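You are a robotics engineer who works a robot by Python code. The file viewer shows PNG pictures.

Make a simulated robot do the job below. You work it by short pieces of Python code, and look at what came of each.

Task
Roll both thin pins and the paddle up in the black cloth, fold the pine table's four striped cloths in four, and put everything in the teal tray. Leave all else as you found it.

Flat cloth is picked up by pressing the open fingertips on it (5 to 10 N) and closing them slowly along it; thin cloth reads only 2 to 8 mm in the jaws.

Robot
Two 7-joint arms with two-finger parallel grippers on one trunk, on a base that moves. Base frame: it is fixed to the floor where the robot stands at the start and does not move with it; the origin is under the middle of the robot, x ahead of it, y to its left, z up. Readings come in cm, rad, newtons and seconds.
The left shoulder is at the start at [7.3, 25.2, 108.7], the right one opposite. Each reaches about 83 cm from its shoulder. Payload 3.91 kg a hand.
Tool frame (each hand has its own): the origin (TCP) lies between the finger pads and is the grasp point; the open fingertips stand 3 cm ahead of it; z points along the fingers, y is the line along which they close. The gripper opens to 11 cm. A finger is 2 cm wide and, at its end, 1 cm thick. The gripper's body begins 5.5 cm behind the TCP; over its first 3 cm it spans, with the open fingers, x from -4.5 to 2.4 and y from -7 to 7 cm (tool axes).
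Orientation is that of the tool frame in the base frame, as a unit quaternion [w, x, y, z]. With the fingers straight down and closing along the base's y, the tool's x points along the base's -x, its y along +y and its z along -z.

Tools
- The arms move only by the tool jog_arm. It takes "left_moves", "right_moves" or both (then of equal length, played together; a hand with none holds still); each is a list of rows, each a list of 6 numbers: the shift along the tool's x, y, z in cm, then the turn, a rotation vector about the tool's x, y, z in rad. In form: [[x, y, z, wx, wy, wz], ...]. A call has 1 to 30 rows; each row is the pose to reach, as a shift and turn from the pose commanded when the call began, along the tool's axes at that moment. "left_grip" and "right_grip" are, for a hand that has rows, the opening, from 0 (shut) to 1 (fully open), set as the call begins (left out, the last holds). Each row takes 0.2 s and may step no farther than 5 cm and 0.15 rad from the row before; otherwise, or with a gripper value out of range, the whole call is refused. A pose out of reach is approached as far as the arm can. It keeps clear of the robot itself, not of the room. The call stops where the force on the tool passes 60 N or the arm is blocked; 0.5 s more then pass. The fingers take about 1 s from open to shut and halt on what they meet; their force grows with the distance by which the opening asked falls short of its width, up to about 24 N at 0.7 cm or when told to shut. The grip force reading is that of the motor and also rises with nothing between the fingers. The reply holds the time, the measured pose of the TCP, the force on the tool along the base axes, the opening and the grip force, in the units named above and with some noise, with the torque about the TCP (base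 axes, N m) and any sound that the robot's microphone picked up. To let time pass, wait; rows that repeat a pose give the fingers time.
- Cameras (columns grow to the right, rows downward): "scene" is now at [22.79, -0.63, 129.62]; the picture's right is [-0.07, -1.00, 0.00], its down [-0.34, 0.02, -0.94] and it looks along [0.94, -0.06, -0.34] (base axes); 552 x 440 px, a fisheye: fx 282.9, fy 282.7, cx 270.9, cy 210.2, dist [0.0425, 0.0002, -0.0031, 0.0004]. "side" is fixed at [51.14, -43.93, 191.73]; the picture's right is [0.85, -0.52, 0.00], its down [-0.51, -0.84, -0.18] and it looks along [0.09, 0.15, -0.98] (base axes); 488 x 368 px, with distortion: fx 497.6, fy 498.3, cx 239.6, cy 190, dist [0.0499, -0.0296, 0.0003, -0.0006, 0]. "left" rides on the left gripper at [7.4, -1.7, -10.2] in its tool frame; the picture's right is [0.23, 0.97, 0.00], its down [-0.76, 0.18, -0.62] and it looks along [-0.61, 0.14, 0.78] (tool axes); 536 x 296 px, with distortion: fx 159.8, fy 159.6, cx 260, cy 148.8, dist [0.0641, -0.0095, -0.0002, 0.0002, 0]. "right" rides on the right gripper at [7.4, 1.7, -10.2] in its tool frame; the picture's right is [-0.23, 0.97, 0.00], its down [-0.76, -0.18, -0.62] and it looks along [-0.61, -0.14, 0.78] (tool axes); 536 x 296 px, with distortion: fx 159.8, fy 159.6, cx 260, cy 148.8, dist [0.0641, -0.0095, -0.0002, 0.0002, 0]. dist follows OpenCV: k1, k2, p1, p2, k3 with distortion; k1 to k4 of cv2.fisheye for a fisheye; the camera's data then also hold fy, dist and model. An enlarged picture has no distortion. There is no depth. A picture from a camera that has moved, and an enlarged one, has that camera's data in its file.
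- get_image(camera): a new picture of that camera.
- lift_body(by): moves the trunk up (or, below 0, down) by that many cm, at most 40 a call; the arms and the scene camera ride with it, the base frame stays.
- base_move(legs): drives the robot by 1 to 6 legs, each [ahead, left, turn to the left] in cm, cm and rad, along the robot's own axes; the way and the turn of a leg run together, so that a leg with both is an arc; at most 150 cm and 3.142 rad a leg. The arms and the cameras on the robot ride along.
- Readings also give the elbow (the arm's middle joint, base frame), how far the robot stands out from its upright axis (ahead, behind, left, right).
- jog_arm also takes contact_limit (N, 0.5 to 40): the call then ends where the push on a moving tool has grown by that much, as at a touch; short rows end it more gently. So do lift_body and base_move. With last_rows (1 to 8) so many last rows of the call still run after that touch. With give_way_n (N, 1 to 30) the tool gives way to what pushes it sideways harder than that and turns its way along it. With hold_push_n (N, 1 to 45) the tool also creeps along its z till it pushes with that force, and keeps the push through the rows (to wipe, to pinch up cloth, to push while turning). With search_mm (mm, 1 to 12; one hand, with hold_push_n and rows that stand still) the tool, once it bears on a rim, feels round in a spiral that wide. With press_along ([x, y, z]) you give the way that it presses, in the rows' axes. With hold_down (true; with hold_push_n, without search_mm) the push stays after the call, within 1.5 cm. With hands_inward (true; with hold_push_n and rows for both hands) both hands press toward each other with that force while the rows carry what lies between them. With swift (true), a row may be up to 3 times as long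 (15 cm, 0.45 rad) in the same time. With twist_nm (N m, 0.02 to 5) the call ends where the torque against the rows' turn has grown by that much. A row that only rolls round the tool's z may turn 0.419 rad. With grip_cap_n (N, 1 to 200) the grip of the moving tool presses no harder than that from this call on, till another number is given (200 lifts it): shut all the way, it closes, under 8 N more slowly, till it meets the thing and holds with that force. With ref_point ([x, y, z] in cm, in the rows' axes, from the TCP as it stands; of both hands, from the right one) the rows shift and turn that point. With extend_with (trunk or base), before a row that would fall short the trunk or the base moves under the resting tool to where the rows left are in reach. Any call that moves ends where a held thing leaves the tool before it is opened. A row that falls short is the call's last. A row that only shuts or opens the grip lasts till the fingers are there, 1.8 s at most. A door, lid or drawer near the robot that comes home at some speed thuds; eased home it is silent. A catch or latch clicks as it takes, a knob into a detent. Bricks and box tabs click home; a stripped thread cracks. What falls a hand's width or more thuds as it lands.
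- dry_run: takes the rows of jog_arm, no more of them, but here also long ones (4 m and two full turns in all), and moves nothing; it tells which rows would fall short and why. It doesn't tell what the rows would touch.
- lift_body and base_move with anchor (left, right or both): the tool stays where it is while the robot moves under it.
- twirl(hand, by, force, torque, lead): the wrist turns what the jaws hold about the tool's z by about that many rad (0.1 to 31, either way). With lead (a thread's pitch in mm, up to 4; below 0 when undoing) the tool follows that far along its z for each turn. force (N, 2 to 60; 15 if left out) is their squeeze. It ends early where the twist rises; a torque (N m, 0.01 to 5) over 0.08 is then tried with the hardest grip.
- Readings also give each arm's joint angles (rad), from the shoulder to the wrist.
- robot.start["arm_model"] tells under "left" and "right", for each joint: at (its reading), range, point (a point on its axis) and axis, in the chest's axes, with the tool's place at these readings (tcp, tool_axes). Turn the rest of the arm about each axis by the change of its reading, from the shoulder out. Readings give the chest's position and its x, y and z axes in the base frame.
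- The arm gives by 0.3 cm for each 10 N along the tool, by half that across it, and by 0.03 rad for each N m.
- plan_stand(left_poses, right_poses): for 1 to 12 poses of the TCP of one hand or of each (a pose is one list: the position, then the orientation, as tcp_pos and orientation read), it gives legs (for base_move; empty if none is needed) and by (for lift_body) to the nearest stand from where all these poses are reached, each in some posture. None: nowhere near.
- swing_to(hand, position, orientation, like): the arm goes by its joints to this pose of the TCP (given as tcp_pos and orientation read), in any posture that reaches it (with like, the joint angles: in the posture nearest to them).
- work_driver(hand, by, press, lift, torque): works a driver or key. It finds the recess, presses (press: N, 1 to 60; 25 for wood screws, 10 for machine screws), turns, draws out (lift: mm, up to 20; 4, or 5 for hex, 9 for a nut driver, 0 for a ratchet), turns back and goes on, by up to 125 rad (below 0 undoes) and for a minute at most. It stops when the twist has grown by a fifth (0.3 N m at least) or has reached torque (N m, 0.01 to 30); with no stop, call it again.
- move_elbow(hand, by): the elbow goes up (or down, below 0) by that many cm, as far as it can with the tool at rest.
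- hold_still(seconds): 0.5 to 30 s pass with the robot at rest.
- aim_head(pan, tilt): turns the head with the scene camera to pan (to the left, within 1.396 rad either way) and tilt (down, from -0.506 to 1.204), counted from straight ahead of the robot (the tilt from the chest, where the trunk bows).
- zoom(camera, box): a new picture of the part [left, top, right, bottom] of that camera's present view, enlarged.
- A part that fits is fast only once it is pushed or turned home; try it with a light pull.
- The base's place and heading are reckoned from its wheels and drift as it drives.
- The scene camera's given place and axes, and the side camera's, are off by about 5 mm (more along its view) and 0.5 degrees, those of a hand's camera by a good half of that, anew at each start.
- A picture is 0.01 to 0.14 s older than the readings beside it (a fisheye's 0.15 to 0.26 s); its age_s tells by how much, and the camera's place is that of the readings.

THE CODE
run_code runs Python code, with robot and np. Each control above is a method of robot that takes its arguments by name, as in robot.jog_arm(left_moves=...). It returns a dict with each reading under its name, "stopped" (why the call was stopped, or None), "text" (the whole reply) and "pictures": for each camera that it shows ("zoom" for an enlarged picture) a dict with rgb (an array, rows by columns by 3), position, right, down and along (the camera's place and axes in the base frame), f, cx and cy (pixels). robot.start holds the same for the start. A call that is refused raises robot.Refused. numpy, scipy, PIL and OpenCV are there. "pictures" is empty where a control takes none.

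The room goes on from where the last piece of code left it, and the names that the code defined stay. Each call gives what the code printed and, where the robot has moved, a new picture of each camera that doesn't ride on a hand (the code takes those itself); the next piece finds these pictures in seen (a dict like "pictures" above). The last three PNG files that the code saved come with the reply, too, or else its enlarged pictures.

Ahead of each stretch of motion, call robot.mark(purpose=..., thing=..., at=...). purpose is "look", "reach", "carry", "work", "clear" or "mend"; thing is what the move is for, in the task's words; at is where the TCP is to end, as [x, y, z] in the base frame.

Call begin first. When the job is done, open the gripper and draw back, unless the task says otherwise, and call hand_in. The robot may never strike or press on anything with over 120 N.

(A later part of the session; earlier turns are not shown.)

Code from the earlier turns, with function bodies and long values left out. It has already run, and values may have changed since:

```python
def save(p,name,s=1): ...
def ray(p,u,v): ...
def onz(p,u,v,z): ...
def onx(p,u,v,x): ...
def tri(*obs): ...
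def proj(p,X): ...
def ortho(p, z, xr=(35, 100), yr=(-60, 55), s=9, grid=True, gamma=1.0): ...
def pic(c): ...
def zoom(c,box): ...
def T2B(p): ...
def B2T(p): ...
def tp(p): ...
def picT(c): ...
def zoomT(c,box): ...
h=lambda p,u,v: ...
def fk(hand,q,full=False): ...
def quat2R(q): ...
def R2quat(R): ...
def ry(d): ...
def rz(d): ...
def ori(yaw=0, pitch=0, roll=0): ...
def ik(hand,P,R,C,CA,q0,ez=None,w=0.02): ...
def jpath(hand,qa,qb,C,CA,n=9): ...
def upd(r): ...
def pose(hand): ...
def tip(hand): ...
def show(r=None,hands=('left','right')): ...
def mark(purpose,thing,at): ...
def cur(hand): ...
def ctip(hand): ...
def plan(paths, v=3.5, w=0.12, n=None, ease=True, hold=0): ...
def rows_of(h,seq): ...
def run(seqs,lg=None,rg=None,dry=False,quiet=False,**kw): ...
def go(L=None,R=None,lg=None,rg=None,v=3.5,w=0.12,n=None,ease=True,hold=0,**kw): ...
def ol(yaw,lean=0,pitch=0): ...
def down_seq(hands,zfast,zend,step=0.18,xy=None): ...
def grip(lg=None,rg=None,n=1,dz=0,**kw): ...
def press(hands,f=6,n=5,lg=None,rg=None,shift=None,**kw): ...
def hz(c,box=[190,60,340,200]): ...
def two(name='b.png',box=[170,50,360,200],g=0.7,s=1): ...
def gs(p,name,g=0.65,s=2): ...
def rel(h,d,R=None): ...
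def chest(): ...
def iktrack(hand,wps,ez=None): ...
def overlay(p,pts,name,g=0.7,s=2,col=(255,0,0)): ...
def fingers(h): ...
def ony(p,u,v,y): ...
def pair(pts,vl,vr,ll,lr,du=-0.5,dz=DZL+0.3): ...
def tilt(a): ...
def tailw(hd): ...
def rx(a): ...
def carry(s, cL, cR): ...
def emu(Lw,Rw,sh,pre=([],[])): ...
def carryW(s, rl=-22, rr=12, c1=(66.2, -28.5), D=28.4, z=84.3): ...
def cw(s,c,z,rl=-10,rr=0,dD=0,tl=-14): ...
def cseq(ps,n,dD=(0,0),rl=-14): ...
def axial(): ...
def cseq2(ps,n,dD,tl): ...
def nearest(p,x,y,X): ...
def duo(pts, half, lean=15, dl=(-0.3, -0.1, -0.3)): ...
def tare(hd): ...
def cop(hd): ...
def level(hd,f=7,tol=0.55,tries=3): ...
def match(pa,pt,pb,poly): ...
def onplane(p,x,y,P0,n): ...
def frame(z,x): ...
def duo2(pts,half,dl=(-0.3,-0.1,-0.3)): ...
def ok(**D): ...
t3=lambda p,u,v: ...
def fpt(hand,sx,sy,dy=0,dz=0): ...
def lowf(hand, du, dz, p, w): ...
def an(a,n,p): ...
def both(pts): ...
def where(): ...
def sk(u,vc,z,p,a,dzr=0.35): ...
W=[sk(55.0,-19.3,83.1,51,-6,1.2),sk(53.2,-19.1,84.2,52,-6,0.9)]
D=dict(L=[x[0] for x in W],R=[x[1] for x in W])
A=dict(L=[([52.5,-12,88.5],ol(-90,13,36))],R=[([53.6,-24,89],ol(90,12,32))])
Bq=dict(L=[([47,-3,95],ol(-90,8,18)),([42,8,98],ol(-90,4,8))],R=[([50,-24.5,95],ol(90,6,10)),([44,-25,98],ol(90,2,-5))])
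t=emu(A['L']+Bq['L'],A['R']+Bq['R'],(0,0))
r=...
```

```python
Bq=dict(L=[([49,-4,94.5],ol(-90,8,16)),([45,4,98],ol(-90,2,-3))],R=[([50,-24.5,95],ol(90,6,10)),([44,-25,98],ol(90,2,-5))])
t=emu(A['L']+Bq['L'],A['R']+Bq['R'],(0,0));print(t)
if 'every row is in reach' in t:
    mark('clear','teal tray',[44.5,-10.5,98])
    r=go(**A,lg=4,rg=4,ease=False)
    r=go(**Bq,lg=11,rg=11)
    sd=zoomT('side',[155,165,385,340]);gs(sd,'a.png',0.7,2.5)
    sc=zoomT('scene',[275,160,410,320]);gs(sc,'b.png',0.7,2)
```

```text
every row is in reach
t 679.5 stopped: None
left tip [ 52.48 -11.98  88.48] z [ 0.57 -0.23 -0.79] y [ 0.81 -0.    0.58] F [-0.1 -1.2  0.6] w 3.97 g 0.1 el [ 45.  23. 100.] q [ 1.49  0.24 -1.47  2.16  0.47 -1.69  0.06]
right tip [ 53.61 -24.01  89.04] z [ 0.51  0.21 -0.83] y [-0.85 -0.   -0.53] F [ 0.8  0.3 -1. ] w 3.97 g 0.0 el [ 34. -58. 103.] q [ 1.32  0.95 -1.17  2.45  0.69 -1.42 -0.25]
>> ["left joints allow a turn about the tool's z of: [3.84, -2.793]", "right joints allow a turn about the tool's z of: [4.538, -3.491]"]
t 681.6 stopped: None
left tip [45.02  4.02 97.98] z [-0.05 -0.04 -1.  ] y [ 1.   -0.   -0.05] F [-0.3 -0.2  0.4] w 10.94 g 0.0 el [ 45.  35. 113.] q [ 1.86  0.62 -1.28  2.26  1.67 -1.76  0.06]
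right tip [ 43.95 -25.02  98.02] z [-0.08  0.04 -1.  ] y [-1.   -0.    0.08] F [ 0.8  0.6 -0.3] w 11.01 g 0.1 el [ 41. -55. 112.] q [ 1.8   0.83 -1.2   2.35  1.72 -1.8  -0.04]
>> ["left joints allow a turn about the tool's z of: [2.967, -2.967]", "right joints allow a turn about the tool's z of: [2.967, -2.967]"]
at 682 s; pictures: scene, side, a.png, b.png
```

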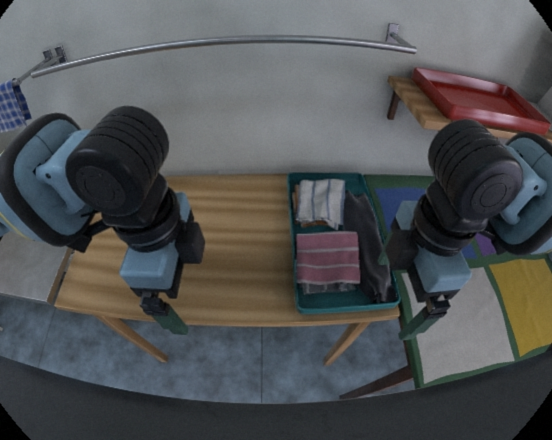

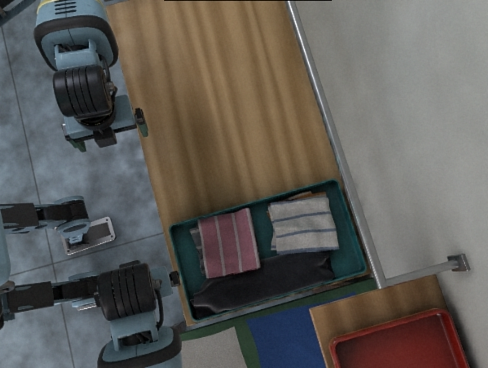

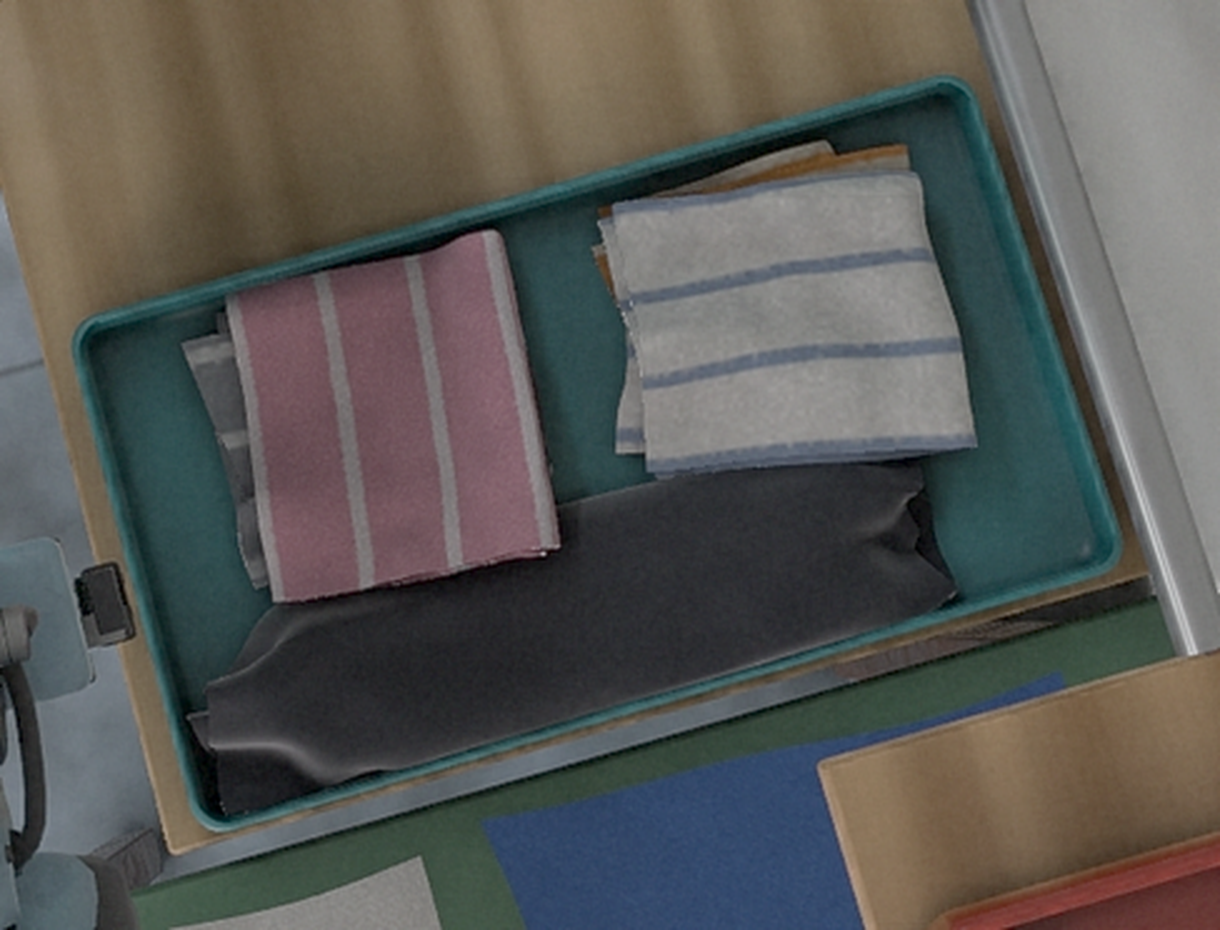

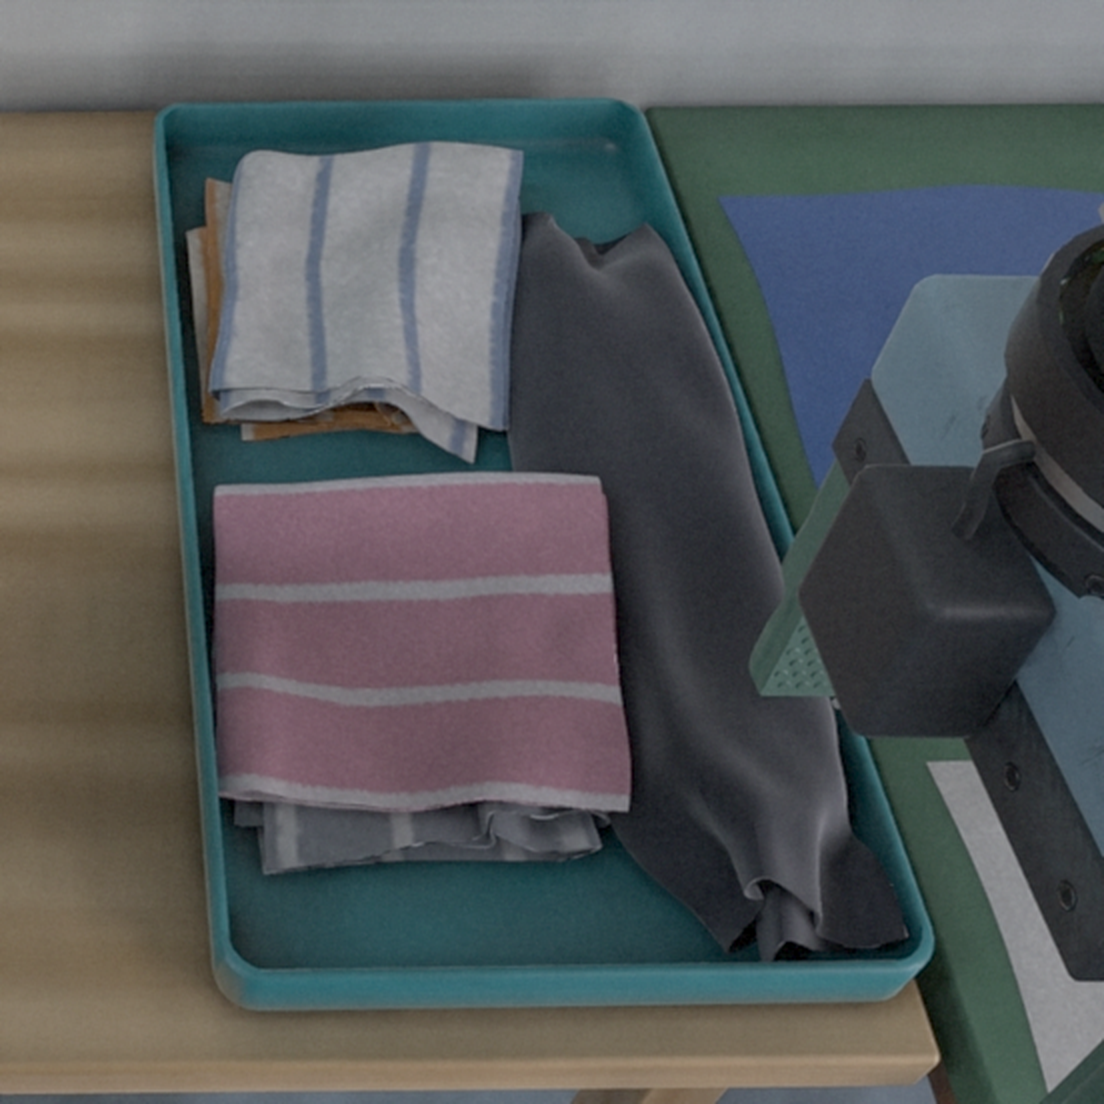

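```python
s0=robot.start['pictures']
n1=picT('side');n2=picT('scene')
save((255*(np.hstack([s0['side']['rgb'],n1['rgb']])/255.)**0.75).astype(np.uint8),'a.png',1.6)
save((255*(np.hstack([s0['scene']['rgb'],n2['rgb']])/255.)**0.75).astype(np.uint8),'b.png',1.6)
```

```text
at 682 s; pictures: a.png, b.png
```

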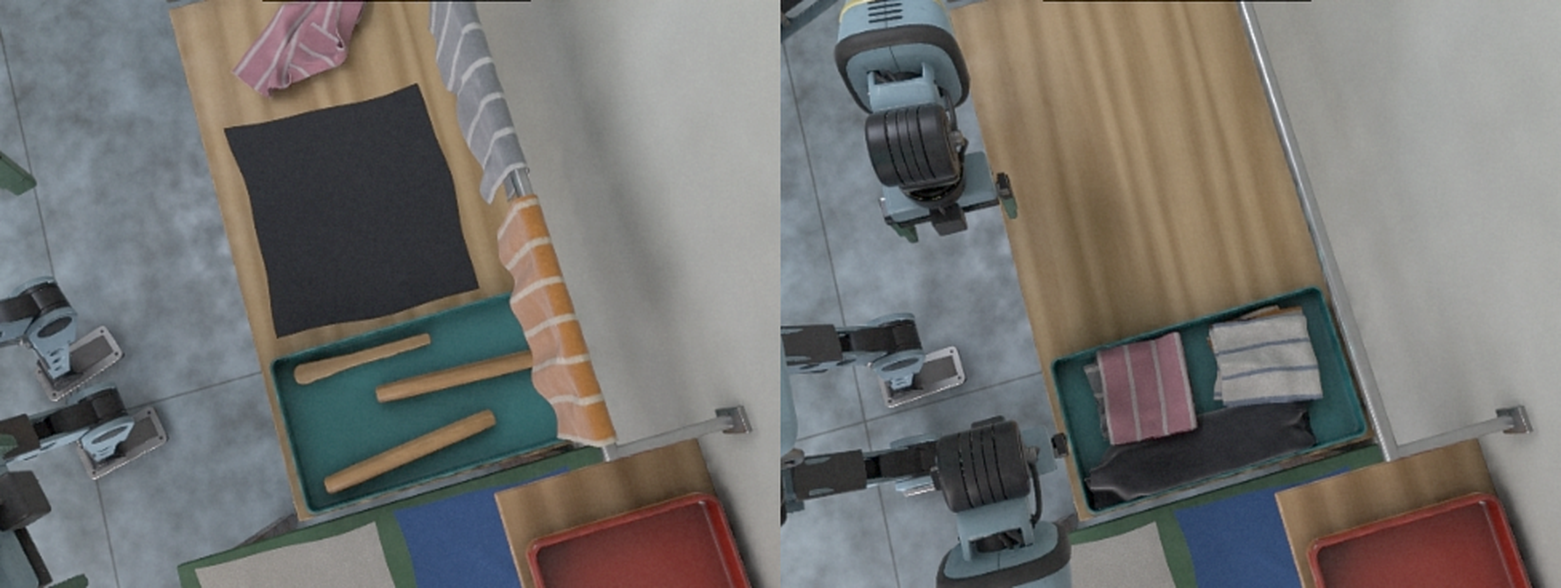

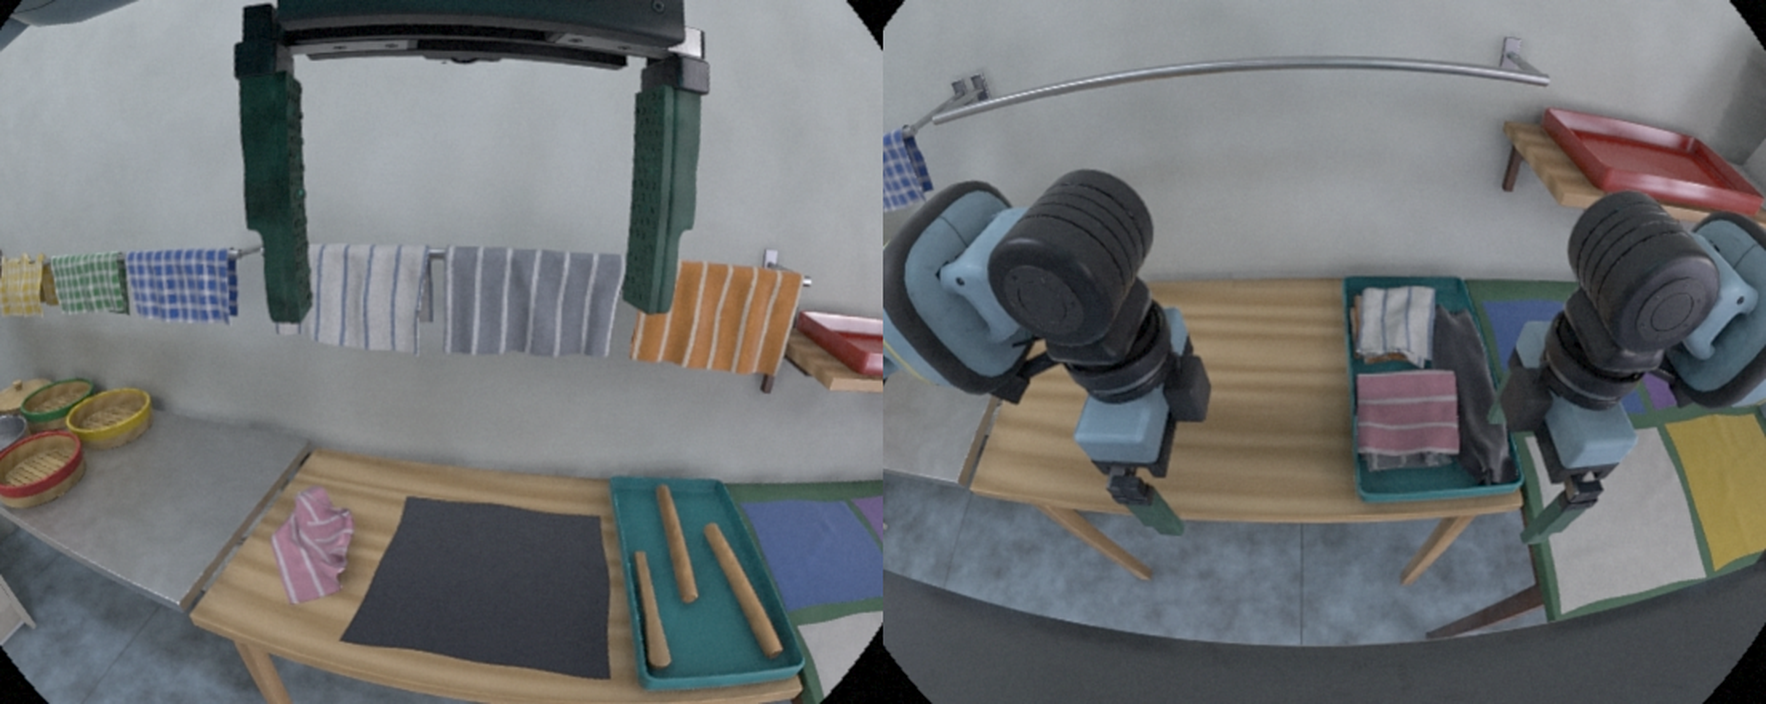

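Request:
hand_in()

```text
Handed in.
```

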